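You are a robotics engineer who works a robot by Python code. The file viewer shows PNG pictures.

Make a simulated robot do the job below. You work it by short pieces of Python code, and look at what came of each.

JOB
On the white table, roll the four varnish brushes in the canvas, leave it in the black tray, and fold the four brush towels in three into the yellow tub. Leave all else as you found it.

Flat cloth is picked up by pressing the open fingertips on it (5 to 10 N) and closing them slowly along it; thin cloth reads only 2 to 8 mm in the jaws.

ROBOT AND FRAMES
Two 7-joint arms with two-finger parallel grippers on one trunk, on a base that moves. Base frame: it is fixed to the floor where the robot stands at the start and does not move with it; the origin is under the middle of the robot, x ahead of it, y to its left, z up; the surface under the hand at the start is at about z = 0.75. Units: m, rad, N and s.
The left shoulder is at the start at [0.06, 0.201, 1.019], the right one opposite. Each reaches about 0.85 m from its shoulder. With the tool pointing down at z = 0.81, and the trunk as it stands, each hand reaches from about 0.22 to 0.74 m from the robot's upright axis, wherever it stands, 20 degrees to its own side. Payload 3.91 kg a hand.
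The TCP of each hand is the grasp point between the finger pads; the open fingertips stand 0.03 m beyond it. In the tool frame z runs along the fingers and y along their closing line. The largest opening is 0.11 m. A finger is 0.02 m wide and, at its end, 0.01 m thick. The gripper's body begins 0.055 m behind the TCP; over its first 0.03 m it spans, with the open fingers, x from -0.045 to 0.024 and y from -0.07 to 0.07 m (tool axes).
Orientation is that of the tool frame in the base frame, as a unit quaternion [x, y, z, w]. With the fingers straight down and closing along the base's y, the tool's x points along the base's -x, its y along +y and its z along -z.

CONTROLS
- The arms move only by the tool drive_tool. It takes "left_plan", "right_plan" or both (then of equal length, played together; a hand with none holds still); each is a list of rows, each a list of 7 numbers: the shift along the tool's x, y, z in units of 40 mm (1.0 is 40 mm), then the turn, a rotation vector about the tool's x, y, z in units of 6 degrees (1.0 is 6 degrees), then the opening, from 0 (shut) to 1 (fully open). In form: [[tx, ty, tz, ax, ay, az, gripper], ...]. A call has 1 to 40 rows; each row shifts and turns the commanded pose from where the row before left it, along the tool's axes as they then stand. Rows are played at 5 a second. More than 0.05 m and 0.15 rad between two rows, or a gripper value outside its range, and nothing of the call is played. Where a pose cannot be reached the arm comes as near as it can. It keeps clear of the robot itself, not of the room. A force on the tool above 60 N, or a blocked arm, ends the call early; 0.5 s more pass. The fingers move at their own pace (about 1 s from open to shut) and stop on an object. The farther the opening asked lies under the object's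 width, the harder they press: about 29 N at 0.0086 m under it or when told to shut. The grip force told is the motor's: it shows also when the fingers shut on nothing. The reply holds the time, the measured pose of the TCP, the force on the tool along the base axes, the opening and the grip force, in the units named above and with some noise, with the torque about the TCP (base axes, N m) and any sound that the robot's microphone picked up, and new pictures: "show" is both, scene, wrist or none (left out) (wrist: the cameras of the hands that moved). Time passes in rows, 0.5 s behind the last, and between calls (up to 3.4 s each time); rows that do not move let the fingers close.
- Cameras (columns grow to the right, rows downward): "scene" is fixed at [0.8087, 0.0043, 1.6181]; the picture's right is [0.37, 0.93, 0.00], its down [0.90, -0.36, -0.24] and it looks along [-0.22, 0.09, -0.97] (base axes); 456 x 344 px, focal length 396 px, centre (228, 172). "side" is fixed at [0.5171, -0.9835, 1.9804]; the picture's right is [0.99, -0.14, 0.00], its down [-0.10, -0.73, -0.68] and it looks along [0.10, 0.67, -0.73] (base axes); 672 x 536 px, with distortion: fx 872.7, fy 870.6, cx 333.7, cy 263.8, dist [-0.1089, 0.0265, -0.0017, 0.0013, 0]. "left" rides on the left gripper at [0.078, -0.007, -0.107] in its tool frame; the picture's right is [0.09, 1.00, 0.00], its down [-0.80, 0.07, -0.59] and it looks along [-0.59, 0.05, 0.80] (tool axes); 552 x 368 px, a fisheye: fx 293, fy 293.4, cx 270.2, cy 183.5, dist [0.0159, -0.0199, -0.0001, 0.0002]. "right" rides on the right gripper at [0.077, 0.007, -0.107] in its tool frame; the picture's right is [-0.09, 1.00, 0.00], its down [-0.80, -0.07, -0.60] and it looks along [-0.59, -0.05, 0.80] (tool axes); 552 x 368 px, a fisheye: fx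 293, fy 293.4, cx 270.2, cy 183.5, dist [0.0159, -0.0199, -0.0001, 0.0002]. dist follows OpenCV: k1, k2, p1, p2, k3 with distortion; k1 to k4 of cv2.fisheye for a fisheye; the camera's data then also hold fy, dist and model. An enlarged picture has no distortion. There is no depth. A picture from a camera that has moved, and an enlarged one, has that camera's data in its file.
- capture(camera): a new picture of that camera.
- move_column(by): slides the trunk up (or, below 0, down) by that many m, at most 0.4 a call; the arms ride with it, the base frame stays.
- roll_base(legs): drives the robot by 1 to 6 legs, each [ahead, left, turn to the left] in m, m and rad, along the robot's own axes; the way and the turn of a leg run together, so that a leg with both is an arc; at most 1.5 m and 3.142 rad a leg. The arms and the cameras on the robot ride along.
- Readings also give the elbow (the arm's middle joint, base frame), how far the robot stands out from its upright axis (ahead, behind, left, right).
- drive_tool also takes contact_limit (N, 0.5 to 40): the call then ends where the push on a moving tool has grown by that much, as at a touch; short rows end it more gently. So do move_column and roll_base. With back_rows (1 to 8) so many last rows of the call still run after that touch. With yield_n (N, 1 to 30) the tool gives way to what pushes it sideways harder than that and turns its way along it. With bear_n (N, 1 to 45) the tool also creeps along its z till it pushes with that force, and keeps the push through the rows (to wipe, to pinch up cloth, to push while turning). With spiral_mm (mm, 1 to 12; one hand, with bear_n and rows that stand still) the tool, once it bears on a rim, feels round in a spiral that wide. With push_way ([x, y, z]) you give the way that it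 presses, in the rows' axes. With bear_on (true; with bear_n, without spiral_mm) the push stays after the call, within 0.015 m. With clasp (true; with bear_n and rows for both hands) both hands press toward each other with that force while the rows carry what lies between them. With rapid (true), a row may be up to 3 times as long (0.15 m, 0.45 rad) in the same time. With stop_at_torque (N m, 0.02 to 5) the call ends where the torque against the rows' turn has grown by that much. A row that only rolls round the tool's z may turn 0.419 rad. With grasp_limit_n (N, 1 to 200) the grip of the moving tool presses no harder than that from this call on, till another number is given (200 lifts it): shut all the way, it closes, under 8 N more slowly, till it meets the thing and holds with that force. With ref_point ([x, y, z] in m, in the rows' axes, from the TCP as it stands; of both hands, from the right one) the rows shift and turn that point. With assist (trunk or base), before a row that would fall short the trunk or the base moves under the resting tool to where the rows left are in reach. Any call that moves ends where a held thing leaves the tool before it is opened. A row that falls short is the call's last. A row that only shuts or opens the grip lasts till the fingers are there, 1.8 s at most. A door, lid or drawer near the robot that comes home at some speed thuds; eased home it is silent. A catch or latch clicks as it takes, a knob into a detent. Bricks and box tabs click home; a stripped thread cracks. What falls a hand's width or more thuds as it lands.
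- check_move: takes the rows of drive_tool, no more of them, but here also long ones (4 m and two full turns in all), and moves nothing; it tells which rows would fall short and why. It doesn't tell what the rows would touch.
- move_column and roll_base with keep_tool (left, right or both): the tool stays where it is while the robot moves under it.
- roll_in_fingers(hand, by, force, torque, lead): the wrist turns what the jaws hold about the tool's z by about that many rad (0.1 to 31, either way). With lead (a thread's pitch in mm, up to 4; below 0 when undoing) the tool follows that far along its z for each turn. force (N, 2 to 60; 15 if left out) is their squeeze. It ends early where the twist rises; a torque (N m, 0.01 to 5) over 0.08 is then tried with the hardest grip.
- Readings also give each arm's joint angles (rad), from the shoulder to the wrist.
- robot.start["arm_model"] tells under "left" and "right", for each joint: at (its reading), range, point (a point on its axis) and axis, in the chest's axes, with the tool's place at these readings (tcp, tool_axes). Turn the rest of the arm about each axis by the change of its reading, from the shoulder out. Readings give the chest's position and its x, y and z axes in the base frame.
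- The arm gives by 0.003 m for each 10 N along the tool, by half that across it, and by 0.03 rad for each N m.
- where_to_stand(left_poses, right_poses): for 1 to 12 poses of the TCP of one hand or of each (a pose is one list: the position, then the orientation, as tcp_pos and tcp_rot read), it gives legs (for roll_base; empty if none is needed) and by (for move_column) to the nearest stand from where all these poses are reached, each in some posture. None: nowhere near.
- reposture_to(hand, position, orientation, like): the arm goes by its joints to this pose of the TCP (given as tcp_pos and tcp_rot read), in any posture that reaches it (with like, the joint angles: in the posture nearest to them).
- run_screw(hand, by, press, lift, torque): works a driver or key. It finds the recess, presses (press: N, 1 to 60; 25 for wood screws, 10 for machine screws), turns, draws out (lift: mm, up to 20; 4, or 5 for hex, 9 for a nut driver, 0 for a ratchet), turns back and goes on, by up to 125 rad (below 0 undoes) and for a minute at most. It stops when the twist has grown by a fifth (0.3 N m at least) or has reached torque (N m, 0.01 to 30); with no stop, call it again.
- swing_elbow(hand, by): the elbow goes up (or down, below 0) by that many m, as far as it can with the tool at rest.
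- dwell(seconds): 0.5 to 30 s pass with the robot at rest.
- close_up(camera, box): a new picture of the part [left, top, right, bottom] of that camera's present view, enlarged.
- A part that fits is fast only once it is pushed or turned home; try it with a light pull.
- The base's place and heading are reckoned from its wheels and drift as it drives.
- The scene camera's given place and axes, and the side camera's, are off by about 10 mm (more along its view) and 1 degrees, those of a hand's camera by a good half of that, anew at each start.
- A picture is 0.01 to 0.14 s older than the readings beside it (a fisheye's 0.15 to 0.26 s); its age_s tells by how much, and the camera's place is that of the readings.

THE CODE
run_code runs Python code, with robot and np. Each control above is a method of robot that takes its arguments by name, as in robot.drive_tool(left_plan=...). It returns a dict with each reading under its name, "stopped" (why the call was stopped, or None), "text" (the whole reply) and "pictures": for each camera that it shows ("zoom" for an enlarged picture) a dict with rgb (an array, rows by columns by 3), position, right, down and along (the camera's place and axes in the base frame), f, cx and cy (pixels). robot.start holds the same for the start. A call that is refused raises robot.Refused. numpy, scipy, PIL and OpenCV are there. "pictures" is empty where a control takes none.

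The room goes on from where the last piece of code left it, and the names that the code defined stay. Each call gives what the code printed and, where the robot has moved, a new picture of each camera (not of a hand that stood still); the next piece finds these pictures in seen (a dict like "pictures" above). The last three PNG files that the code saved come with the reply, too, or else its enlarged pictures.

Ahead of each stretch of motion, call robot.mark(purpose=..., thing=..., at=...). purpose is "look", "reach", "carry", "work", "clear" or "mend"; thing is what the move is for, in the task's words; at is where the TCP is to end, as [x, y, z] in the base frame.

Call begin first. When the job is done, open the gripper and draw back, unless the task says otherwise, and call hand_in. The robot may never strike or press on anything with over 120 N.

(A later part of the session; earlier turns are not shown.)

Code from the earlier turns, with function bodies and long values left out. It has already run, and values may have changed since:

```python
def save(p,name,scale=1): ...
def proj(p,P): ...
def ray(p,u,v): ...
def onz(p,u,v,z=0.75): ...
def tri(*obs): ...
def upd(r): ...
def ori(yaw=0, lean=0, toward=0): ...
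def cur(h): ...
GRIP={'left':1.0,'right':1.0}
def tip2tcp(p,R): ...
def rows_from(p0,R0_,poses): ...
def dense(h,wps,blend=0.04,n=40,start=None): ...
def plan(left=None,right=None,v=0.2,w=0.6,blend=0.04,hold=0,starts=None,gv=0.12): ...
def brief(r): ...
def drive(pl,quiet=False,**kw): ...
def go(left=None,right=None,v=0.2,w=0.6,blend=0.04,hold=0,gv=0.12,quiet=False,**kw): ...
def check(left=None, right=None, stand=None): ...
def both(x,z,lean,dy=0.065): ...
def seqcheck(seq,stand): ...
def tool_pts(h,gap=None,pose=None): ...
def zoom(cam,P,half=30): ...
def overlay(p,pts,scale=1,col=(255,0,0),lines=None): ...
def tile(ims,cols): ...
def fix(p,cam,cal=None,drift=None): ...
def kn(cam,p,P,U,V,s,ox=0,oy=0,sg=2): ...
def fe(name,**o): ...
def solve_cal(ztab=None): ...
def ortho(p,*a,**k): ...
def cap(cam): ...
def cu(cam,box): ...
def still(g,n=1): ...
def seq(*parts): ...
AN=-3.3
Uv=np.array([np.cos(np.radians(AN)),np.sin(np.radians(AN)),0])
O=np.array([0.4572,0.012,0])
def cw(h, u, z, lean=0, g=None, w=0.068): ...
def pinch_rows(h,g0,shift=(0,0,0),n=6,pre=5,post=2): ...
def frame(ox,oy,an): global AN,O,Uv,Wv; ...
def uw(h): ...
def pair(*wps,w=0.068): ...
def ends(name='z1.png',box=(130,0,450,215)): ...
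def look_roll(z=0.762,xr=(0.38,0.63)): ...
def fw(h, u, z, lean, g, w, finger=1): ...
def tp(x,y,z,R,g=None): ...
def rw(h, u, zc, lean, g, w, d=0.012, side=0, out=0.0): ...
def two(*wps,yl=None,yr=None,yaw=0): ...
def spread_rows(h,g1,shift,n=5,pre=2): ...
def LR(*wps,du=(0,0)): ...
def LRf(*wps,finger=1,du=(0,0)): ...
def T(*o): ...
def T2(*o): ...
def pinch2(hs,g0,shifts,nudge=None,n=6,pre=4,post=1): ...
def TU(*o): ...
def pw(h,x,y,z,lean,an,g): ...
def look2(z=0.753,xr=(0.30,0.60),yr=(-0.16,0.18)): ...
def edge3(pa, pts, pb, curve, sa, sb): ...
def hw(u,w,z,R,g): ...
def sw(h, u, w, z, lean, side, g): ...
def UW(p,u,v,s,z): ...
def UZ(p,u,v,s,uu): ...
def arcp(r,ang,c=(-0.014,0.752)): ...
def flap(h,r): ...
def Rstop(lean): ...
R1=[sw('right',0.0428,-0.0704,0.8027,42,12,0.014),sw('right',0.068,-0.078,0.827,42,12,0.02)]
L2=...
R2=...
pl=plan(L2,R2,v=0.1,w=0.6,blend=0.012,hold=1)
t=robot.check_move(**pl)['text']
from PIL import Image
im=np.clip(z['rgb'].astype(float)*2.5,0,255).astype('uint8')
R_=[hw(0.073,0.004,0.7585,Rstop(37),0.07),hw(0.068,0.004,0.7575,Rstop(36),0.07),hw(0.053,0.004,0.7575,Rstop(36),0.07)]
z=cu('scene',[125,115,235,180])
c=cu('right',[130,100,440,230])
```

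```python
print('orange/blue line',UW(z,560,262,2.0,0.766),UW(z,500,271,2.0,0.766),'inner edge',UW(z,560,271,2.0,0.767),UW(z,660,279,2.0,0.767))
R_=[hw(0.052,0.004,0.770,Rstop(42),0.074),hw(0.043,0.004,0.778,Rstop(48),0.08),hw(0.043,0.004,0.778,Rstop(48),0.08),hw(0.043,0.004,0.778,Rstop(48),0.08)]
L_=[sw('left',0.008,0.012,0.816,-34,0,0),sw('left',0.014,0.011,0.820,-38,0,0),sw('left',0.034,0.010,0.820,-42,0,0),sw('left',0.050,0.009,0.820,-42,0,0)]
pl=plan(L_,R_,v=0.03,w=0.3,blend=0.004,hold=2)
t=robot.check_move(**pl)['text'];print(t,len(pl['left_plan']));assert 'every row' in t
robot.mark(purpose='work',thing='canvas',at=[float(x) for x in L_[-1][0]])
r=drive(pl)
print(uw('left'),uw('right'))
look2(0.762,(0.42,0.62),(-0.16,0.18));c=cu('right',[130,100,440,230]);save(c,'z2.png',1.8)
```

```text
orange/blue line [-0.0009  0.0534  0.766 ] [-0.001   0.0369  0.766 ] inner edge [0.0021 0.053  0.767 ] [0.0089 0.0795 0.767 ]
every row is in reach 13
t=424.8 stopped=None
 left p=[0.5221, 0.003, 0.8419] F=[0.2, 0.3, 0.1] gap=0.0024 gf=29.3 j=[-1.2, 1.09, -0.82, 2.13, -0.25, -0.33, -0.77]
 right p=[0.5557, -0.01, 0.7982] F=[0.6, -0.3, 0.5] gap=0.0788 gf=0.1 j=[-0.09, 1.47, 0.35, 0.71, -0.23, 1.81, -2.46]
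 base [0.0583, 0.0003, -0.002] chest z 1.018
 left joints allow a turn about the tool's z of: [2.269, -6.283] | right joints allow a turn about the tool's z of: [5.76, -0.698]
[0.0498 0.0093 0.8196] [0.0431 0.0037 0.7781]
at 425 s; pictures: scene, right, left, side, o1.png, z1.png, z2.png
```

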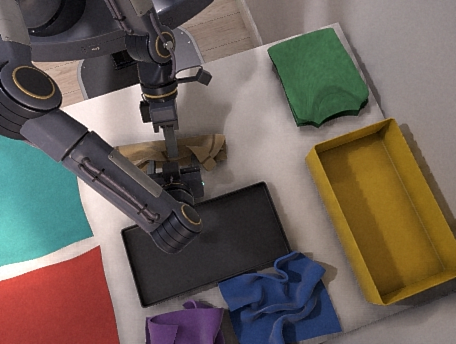

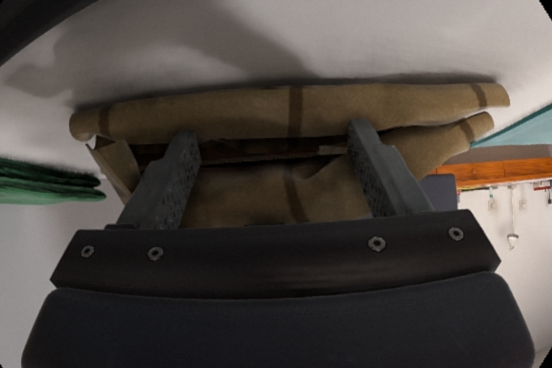

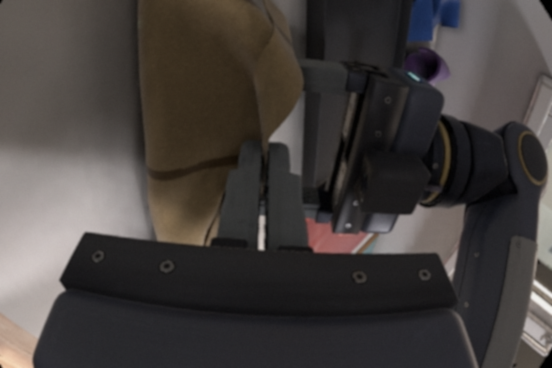

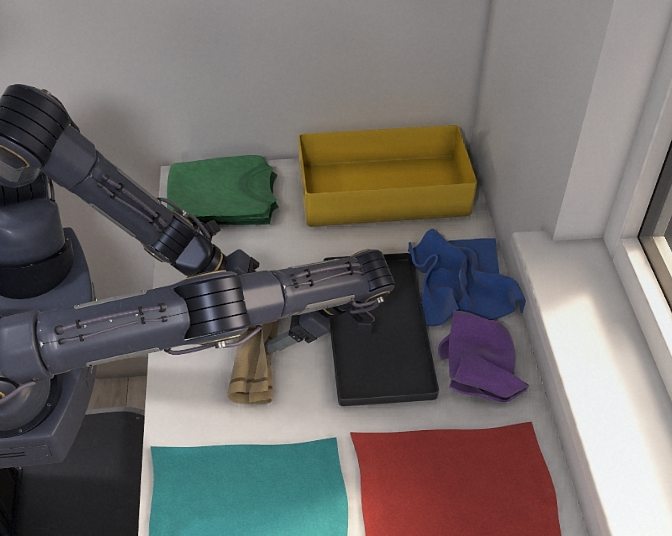

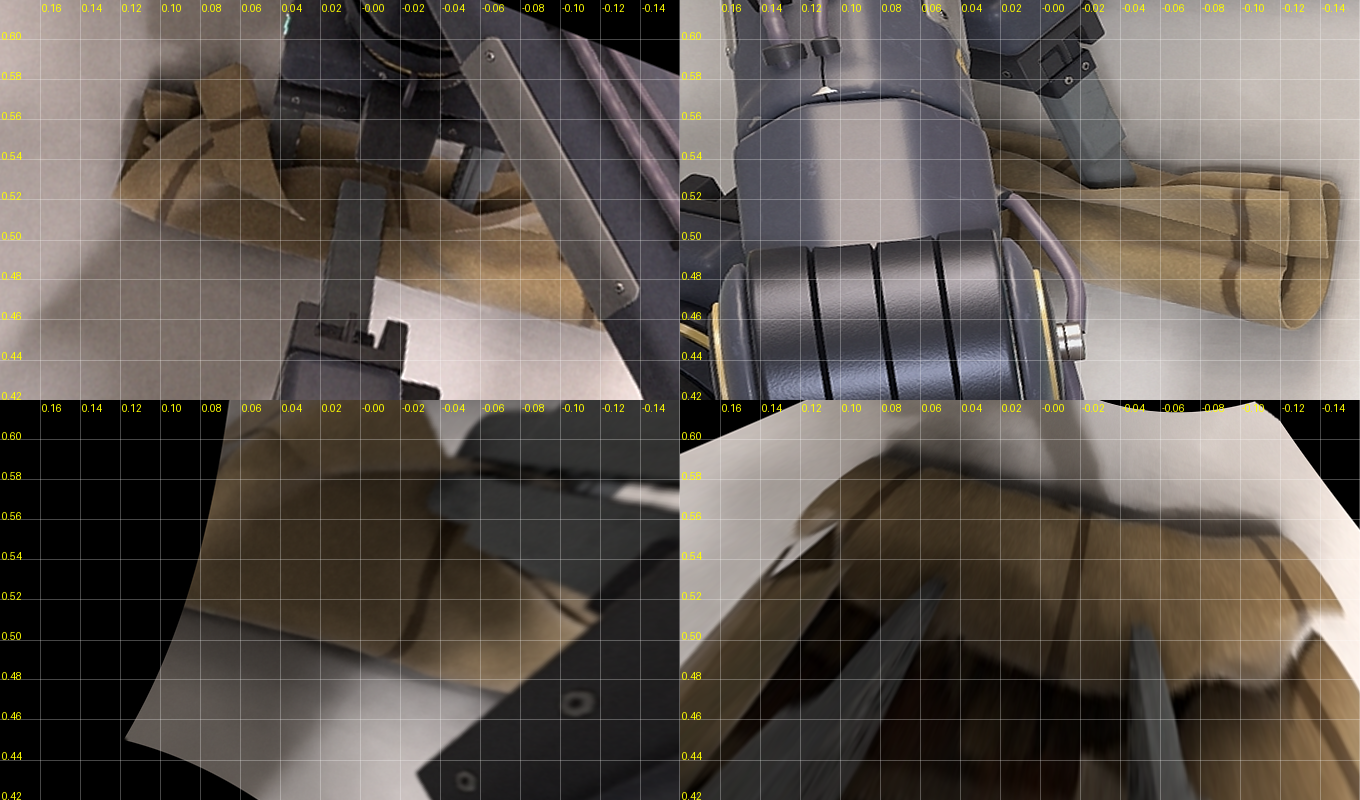

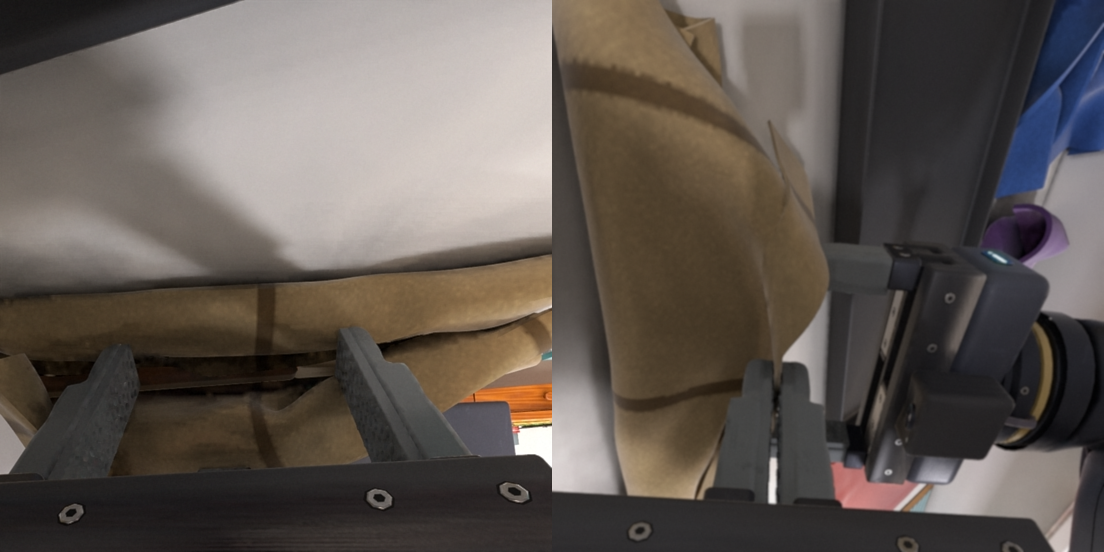

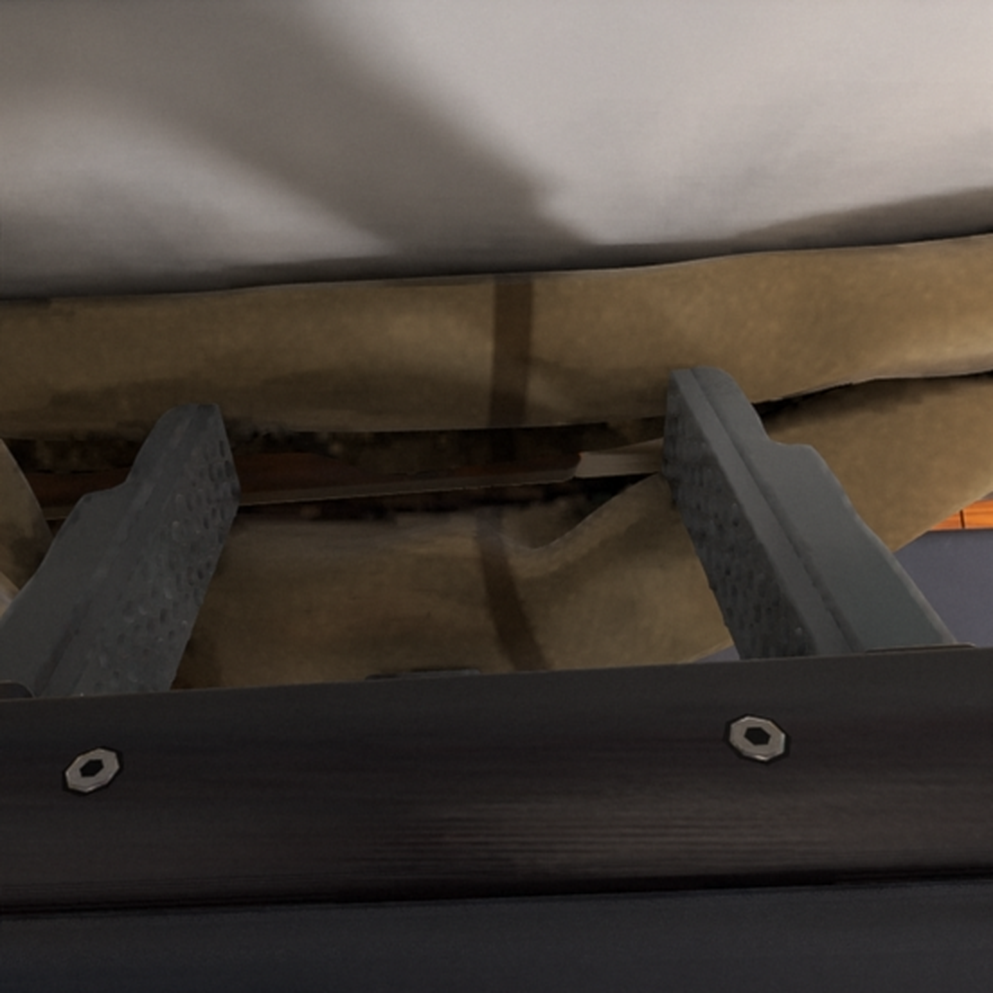

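```python
print(np.round([(c['position']-O)@Uv,c['position'][2]],3))
for col,vs in((400,(282,430,463,480,493)),(600,(272,425,452,475)),(270,(288,432,455,490,503))):
    for v in vs: print(col,v,[UZ(c,col,v,1.8,uu)[1:] for uu in(0.0,0.01,0.02,0.04,0.055)])
c2=cu('right',[190,115,370,190]);im=np.clip(c2['rgb'].astype(float)*2.2,0,255).astype('uint8');Image.fromarray(im).resize((im.shape[1]*2,im.shape[0]*2),Image.BICUBIC).save('z3.png')
save(cu('side',[205,330,300,415]),'z1.png',1.3)
```

```text
[0.192 0.814]
400 282 [[0.0156, 0.7265], [0.0148, 0.7311], [0.0139, 0.7357], [0.0123, 0.7448], [0.0111, 0.7517]]
400 430 [[0.0175, 0.7633], [0.0166, 0.7659], [0.0157, 0.7686], [0.0139, 0.7739], [0.0125, 0.7779]]
400 463 [[0.018, 0.7713], [0.017, 0.7735], [0.0161, 0.7758], [0.0142, 0.7803], [0.0128, 0.7836]]
400 480 [[0.0182, 0.7754], [0.0173, 0.7774], [0.0163, 0.7795], [0.0144, 0.7835], [0.013, 0.7866]]
400 493 [[0.0184, 0.7785], [0.0174, 0.7804], [0.0165, 0.7822], [0.0146, 0.786], [0.0131, 0.7888]]
600 272 [[-0.0327, 0.7281], [-0.031, 0.7326], [-0.0293, 0.7371], [-0.0259, 0.7461], [-0.0233, 0.7529]]
600 425 [[-0.0298, 0.7656], [-0.0282, 0.7681], [-0.0267, 0.7707], [-0.0236, 0.7757], [-0.0212, 0.7796]]
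600 452 [[-0.0293, 0.772], [-0.0277, 0.7742], [-0.0262, 0.7764], [-0.0232, 0.7809], [-0.0209, 0.7842]]
600 475 [[-0.0288, 0.7775], [-0.0273, 0.7794], [-0.0258, 0.7813], [-0.0228, 0.7852], [-0.0206, 0.7881]]
270 288 [[0.0476, 0.7253], [0.0451, 0.73], [0.0427, 0.7346], [0.0377, 0.7439], [0.034, 0.7509]]
270 432 [[0.049, 0.7614], [0.0464, 0.7642], [0.0439, 0.767], [0.0388, 0.7725], [0.035, 0.7766]]
270 455 [[0.0492, 0.7671], [0.0467, 0.7696], [0.0441, 0.772], [0.039, 0.777], [0.0351, 0.7807]]
270 490 [[0.0495, 0.7756], [0.047, 0.7776], [0.0444, 0.7797], [0.0392, 0.7837], [0.0354, 0.7867]]
270 503 [[0.0497, 0.7788], [0.0471, 0.7806], [0.0445, 0.7825], [0.0393, 0.7862], [0.0354, 0.789]]
at 425 s; pictures: z3.png, z1.png
```

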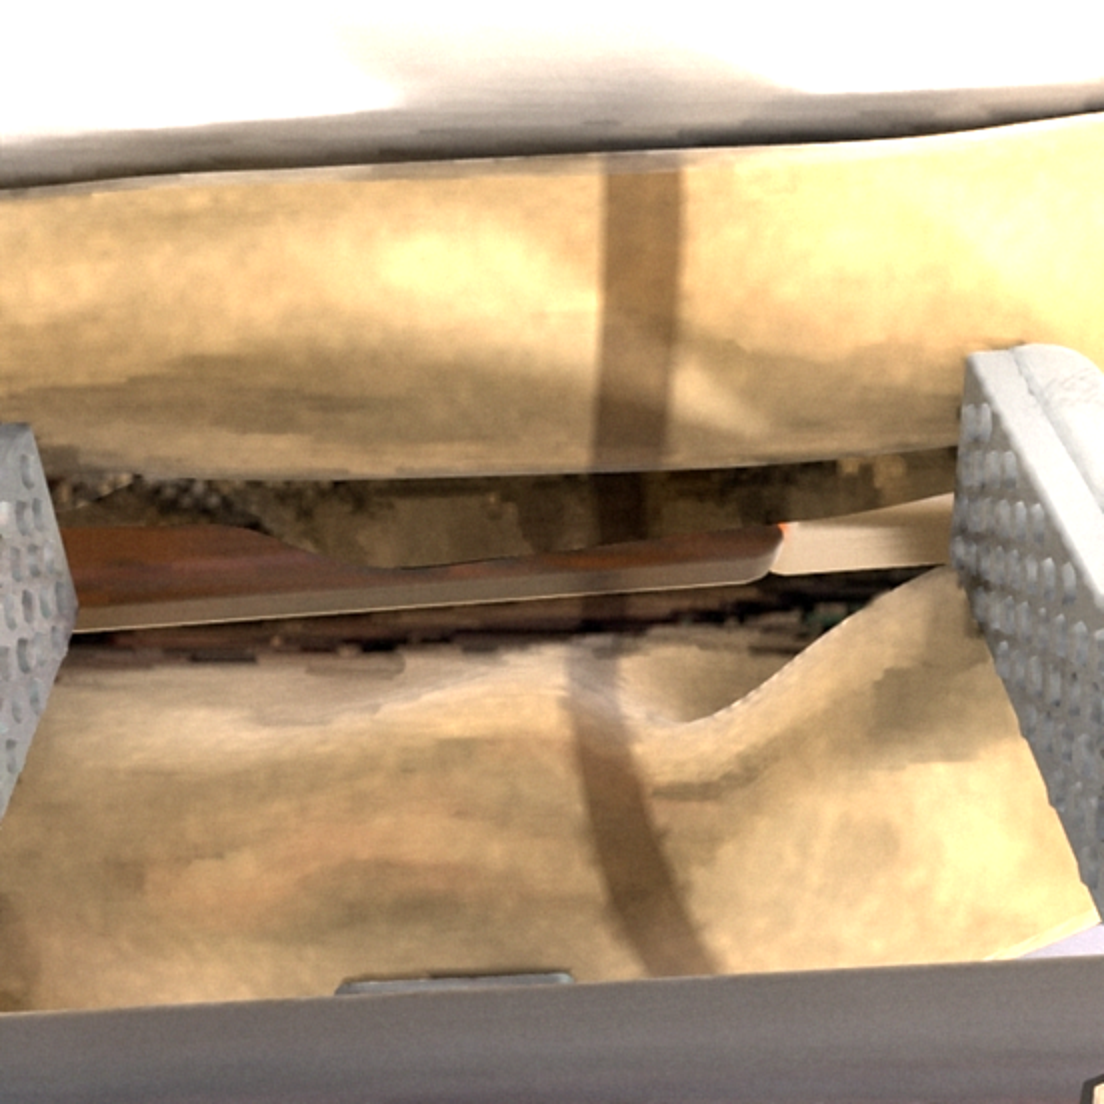

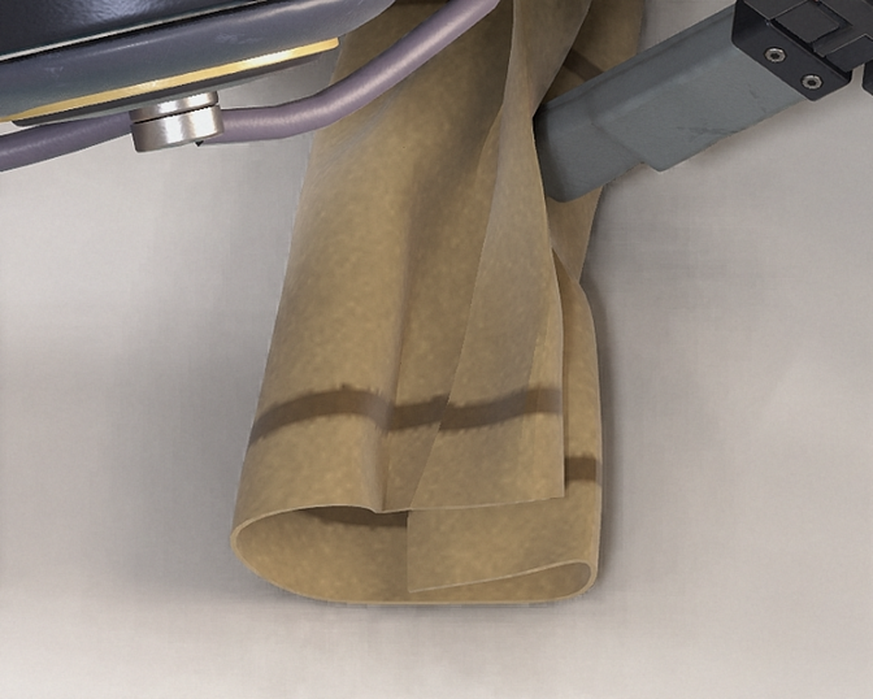

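```python
R_=[hw(0.039,0.004,0.7725,Rstop(48),0.08),hw(0.039,0.004,0.7695,Rstop(48),0.08)]
robot.mark(purpose='work',thing='canvas',at=[float(x) for x in R_[-1][0]])
r=go(right=R_,v=[0.015,0.006],blend=0.001,hold=3)
print(uw('left'),uw('right'))
c2=cu('right',[170,105,390,200]);im=np.clip(c2['rgb'].astype(float)*2.0,0,255).astype('uint8');Image.fromarray(im).resize((im.shape[1]*2,im.shape[0]*2),Image.BICUBIC).save('z3.png')
```

```text
t=426.8 stopped=None
 left p=[0.522, 0.0031, 0.8419] F=[0.0, 0.4, 0.3] gap=0.0024 gf=29.0 j=[-1.2, 1.09, -0.82, 2.13, -0.25, -0.33, -0.77]
 right p=[0.5529, -0.009, 0.7932] F=[2.2, -0.7, 10.0] gap=0.0788 gf=0.0 j=[-0.09, 1.48, 0.35, 0.72, -0.23, 1.8, -2.46]
 base [0.0583, 0.0003, -0.002] chest z 1.018
 right joints allow a turn about the tool's z of: [5.76, -0.698]
[0.0497 0.0094 0.8196] [0.04   0.0042 0.7733]
at 427 s; pictures: scene, right, side, z3.png
```

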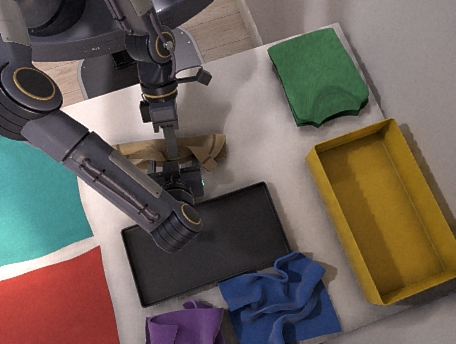

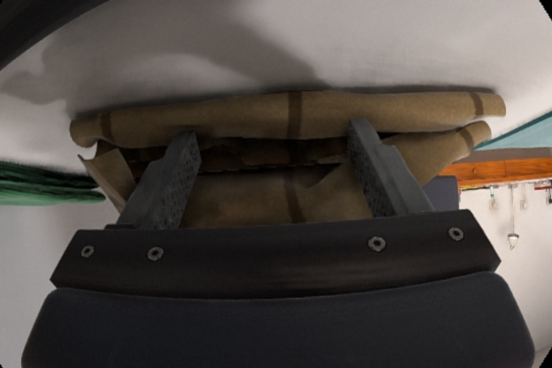

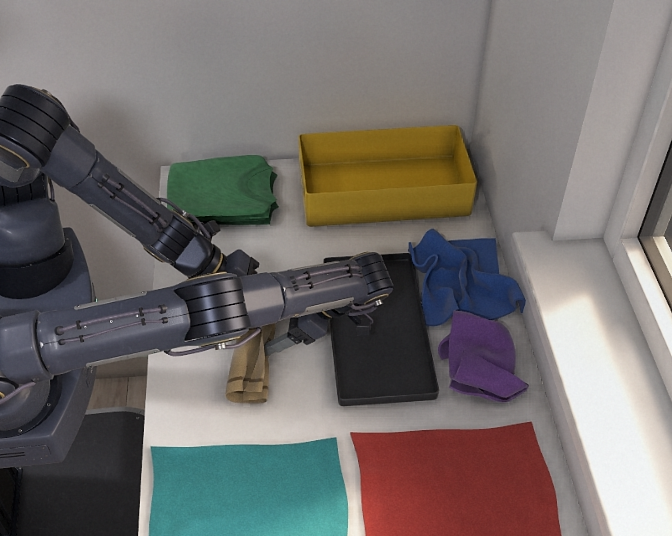

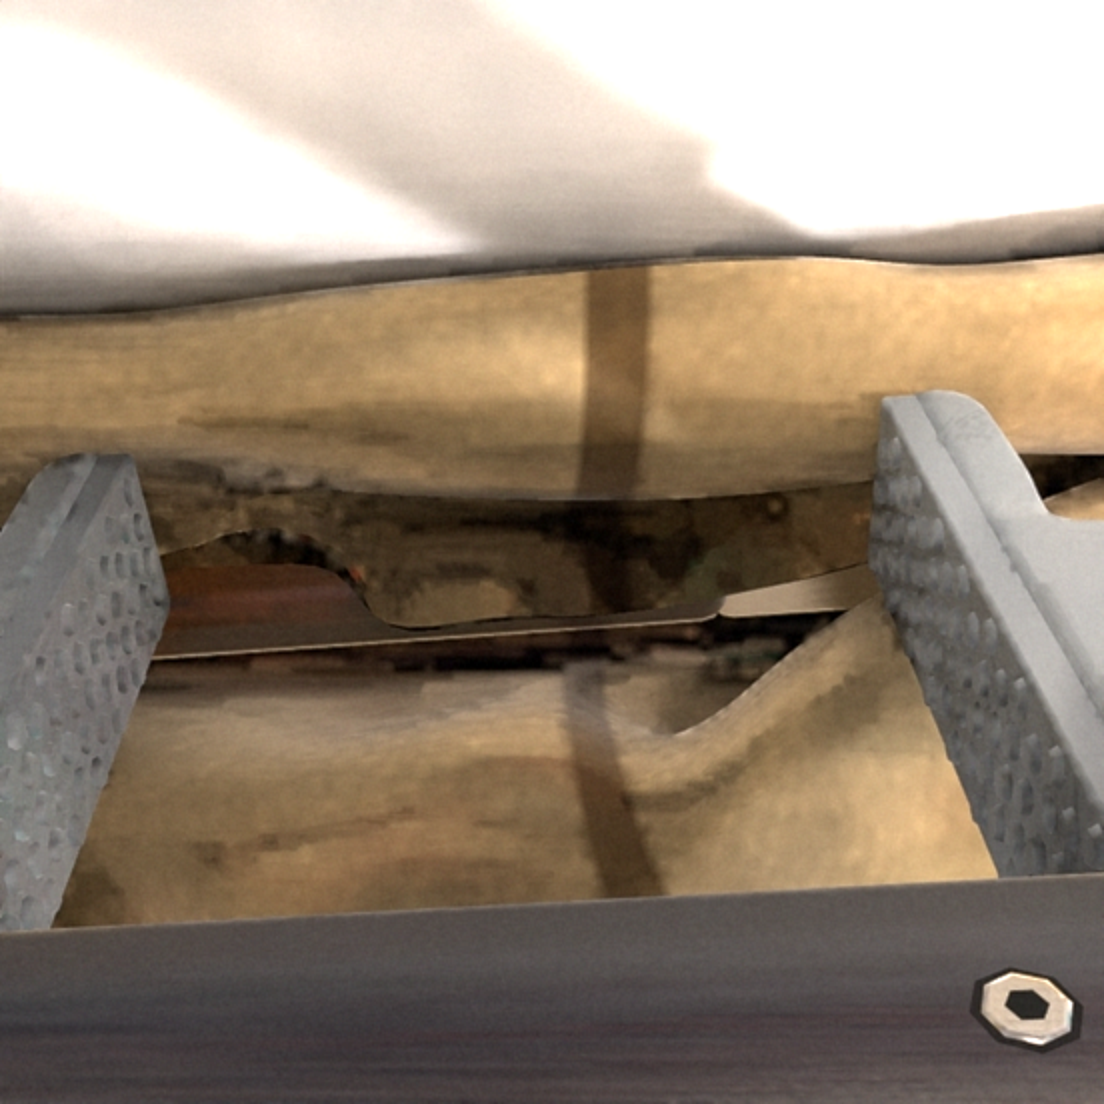

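```python
p,R=cur('right');t=R.inv().apply([0,0,0.0026])/0.04
r=drive({'right_plan':[[float(t[0]),float(t[1]),float(t[2]),0,0,0,GRIP['right']]]+[[0,0,0,0,0,0,GRIP['right']]]*2})
L_=[sw('left',0.068,0.009,0.827,-42,0,0)]
pl=plan(left=L_,v=0.015,hold=2)
t=robot.check_move(**pl)['text'];print(t,len(pl['left_plan']));assert 'every row' in t
robot.mark(purpose='work',thing='canvas',at=[float(x) for x in L_[-1][0]])
r=drive(pl)
print(uw('left'),uw('right'))
look2(0.762,(0.42,0.62),(-0.16,0.18))
c2=cu('right',[170,105,390,200]);im=np.clip(c2['rgb'].astype(float)*2.0,0,255).astype('uint8');Image.fromarray(im).resize((im.shape[1]*2,im.shape[0]*2),Image.BICUBIC).save('z3.png')
```

```text
t=427.7 stopped=None
 left p=[0.5221, 0.003, 0.842] F=[0.2, 0.1, -0.1] gap=0.0024 gf=29.1 j=[-1.2, 1.09, -0.82, 2.13, -0.25, -0.33, -0.77]
 right p=[0.5526, -0.0088, 0.7939] F=[1.8, -0.7, 5.4] gap=0.0788 gf=0.1 j=[-0.09, 1.47, 0.35, 0.72, -0.23, 1.8, -2.46]
 base [0.0583, 0.0003, -0.002] chest z 1.018
 right joints allow a turn about the tool's z of: [5.76, -0.698]
every row is in reach 10
t=429.8 stopped=None
 left p=[0.5393, -0.0018, 0.849] F=[0.3, 0.4, 0.0] gap=0.0024 gf=29.2 j=[-1.17, 1.08, -0.82, 2.07, -0.27, -0.28, -0.77]
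 right p=[0.5525, -0.0089, 0.7939] F=[1.7, -0.8, 5.1] gap=0.0788 gf=0.1 j=[-0.09, 1.47, 0.35, 0.72, -0.23, 1.8, -2.46]
 base [0.0583, 0.0003, -0.002] chest z 1.018
 left joints allow a turn about the tool's z of: [2.443, -6.283]
[0.0678 0.0083 0.8268] [0.0396 0.0041 0.7739]
at 430 s; pictures: scene, left, side, o1.png, z1.png, z3.png
```

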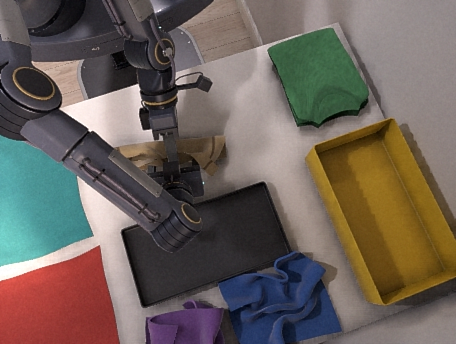

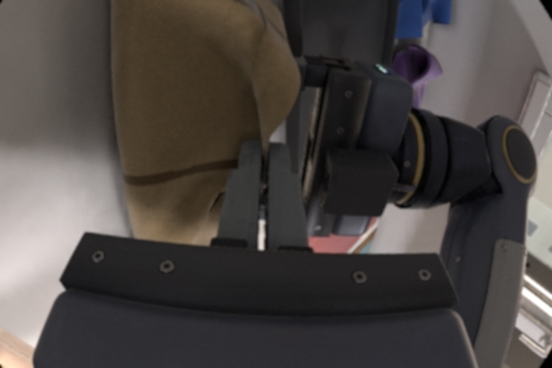

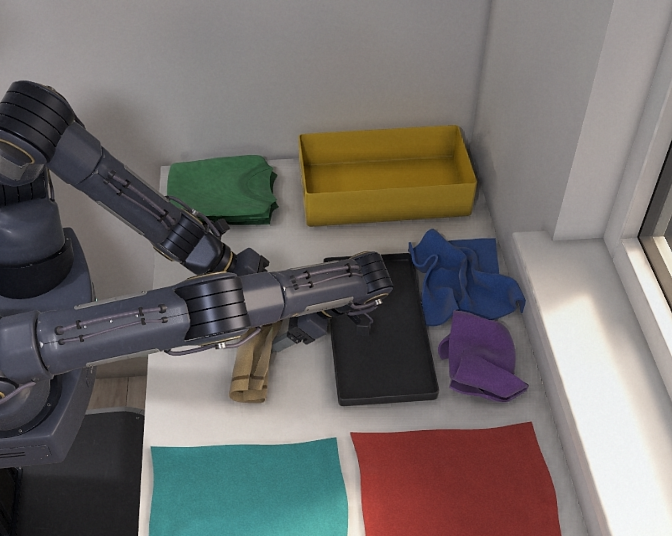

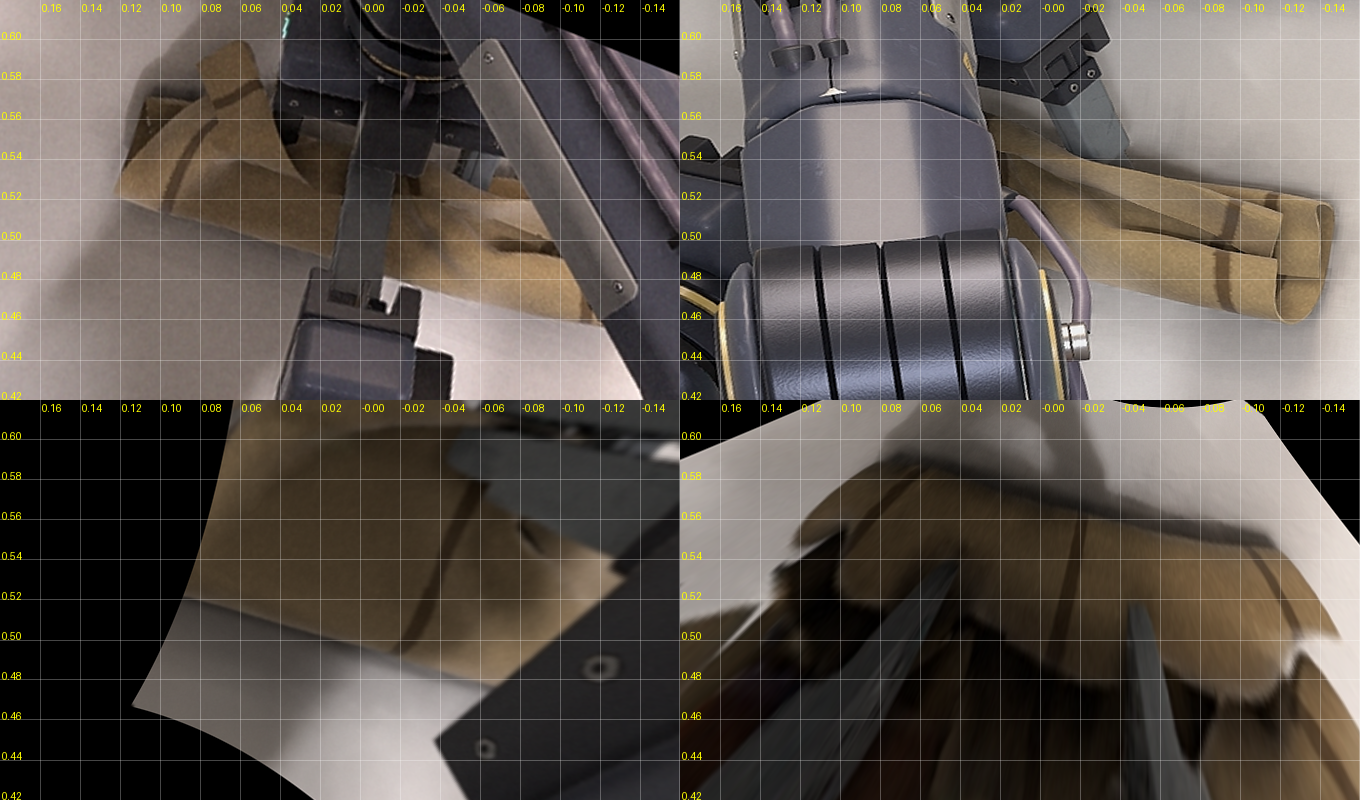

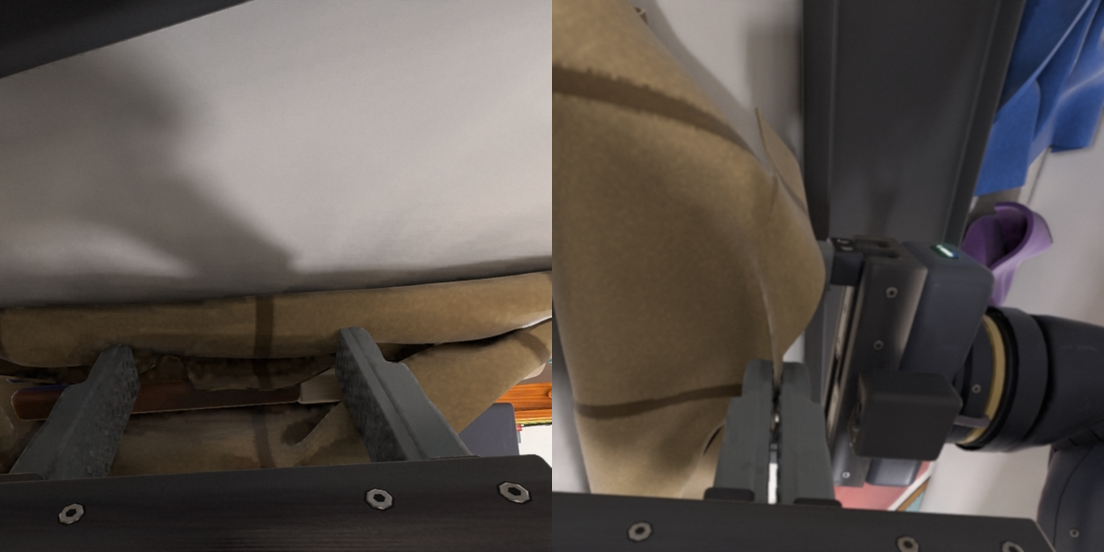

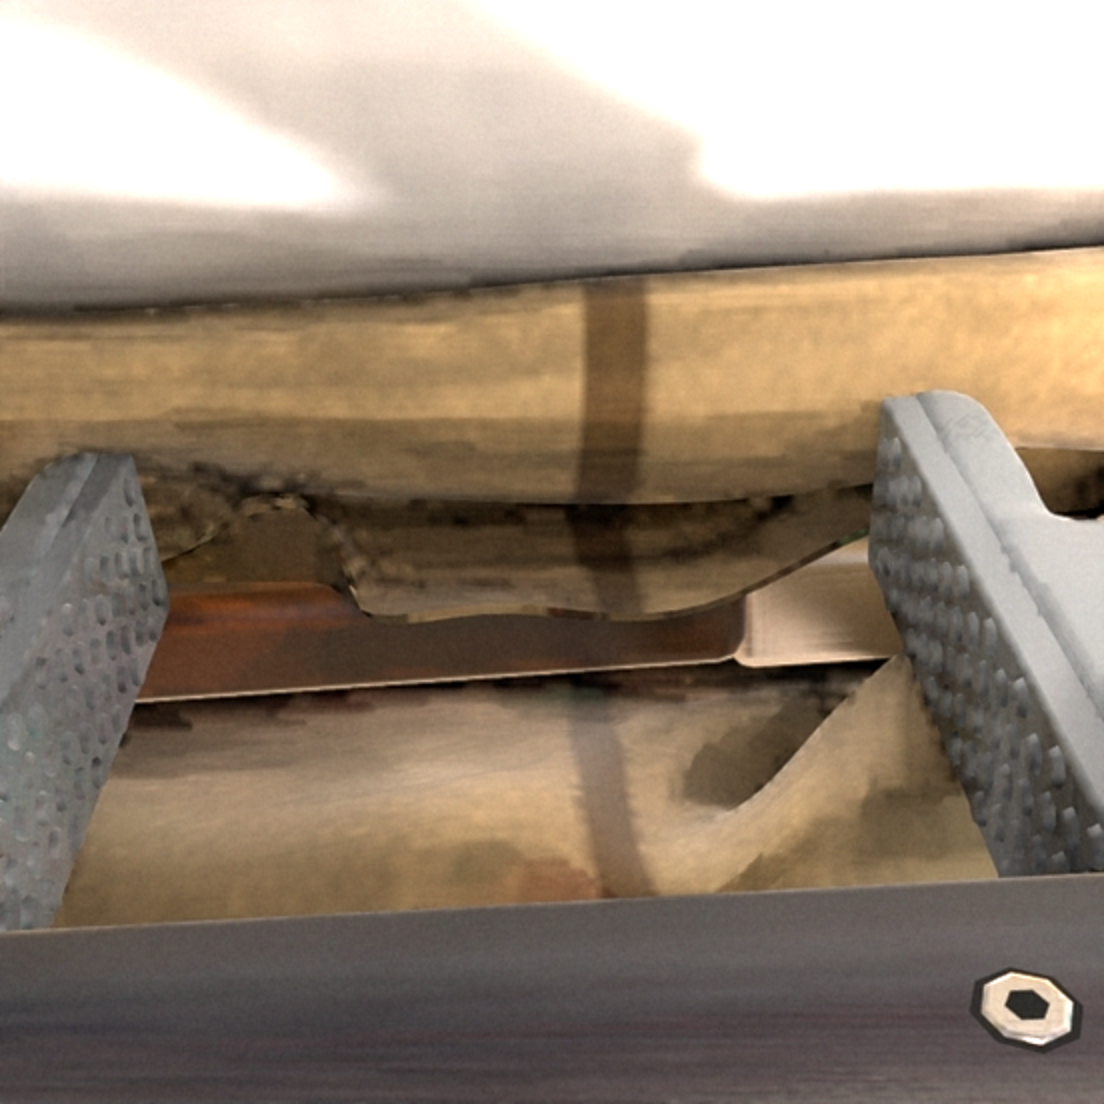

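```python
for col,vs in((560,(280,503,612,672)),(250,(305,500,585,695)),(800,(265,495,565,665))):
    for v in vs: print(col,v,[UZ(c2,col,v,2.0,uu)[1:] for uu in(0.0,0.01,0.02,0.03,0.045,0.055)])
z=cu('scene',[110,115,235,185]);save(z,'z1.png',2.0)
a=cu('left',[100,0,330,250]);save(a,'z2.png',1.5)
save(cu('side',[205,330,300,415]),'z3.png',1.3)
```

```text
560 280 [[-0.0022, 0.7302], [-0.0021, 0.7344], [-0.002, 0.7386], [-0.0019, 0.7428], [-0.0017, 0.7491], [-0.0016, 0.7533]]
560 503 [[-0.0001, 0.7625], [-0.0001, 0.765], [-0.0001, 0.7675], [-0.0001, 0.77], [-0.0001, 0.7737], [-0.0001, 0.7762]]
560 612 [[0.0009, 0.778], [0.0008, 0.7797], [0.0008, 0.7813], [0.0007, 0.783], [0.0007, 0.7855], [0.0006, 0.7871]]
560 672 [[0.0014, 0.7864], [0.0014, 0.7876], [0.0013, 0.7888], [0.0012, 0.7901], [0.0011, 0.7919], [0.001, 0.7931]]
250 305 [[0.0427, 0.7301], [0.0404, 0.7343], [0.0381, 0.7385], [0.0359, 0.7427], [0.0325, 0.749], [0.0302, 0.7532]]
250 500 [[0.0439, 0.7588], [0.0416, 0.7615], [0.0392, 0.7641], [0.0369, 0.7668], [0.0334, 0.7708], [0.0311, 0.7735]]
250 585 [[0.0444, 0.7711], [0.0421, 0.7731], [0.0397, 0.7751], [0.0374, 0.7771], [0.0338, 0.7802], [0.0315, 0.7822]]
250 695 [[0.0451, 0.7867], [0.0427, 0.7879], [0.0403, 0.7891], [0.0379, 0.7903], [0.0343, 0.7921], [0.0319, 0.7933]]
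800 265 [[-0.0361, 0.7309], [-0.0342, 0.735], [-0.0323, 0.7392], [-0.0304, 0.7434], [-0.0275, 0.7496], [-0.0256, 0.7538]]
800 495 [[-0.0334, 0.7639], [-0.0317, 0.7663], [-0.0299, 0.7687], [-0.0281, 0.7711], [-0.0255, 0.7747], [-0.0237, 0.7772]]
800 565 [[-0.0326, 0.7738], [-0.0309, 0.7756], [-0.0292, 0.7775], [-0.0275, 0.7794], [-0.0249, 0.7822], [-0.0232, 0.7841]]
800 665 [[-0.0315, 0.7877], [-0.0299, 0.7888], [-0.0282, 0.79], [-0.0265, 0.7911], [-0.024, 0.7928], [-0.0224, 0.794]]
at 430 s; pictures: z1.png, z2.png, z3.png
```

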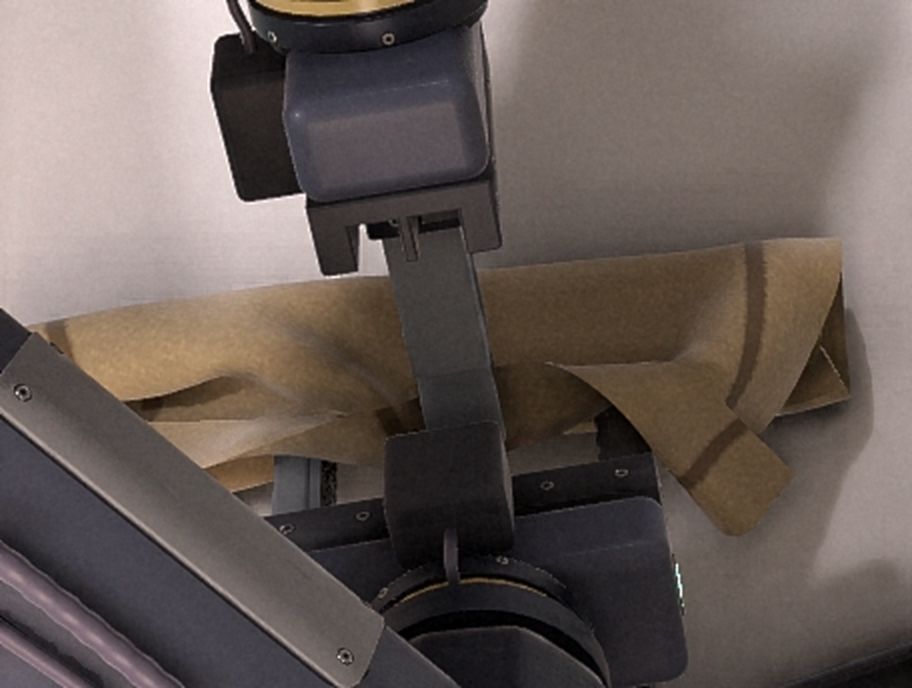

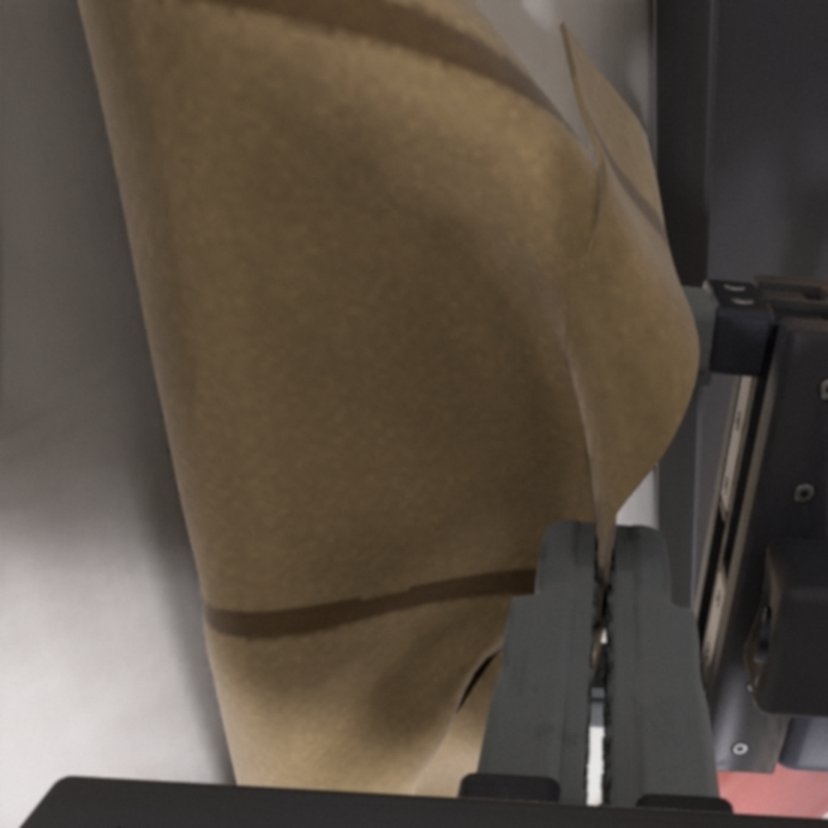

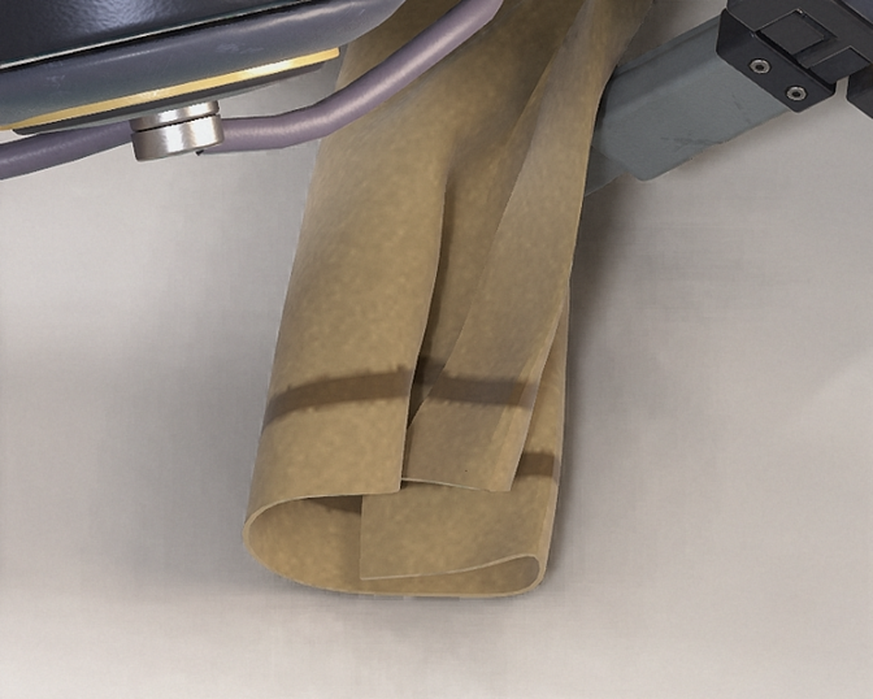

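```python
L_=[sw('left',0.077,0.007,0.821,-42,0,0),sw('left',0.086,0.006,0.812,-42,0,0)]
pl=plan(left=L_,v=0.015,hold=2,blend=0.003)
t=robot.check_move(**pl)['text'];print(t,len(pl['left_plan']));assert 'every row' in t
robot.mark(purpose='work',thing='canvas',at=[float(x) for x in L_[-1][0]])
r=drive(pl)
print(uw('left'),uw('right'))
look2(0.77,(0.42,0.62),(-0.16,0.18))
c2=cu('right',[130,105,430,220]);im=np.clip(c2['rgb'].astype(float)*2.0,0,255).astype('uint8');Image.fromarray(im).resize((im.shape[1]*2,im.shape[0]*2),Image.BICUBIC).save('z3.png')
```

```text
every row is in reach 11
t=432.1 stopped=None
 left p=[0.5567, -0.0078, 0.8346] F=[0.1, 0.3, 0.7] gap=0.0024 gf=29.2 j=[-1.12, 1.13, -0.79, 2.0, -0.28, -0.28, -0.76]
 right p=[0.5527, -0.009, 0.7938] F=[1.9, -0.9, 4.8] gap=0.0788 gf=0.0 j=[-0.09, 1.47, 0.35, 0.72, -0.23, 1.8, -2.46]
 base [0.0583, 0.0003, -0.002] chest z 1.018
 left joints allow a turn about the tool's z of: [2.443, -6.283]
[0.086  0.0061 0.8123] [0.0399 0.0041 0.7738]
at 432 s; pictures: scene, left, side, o1.png, z1.png, z3.png
```

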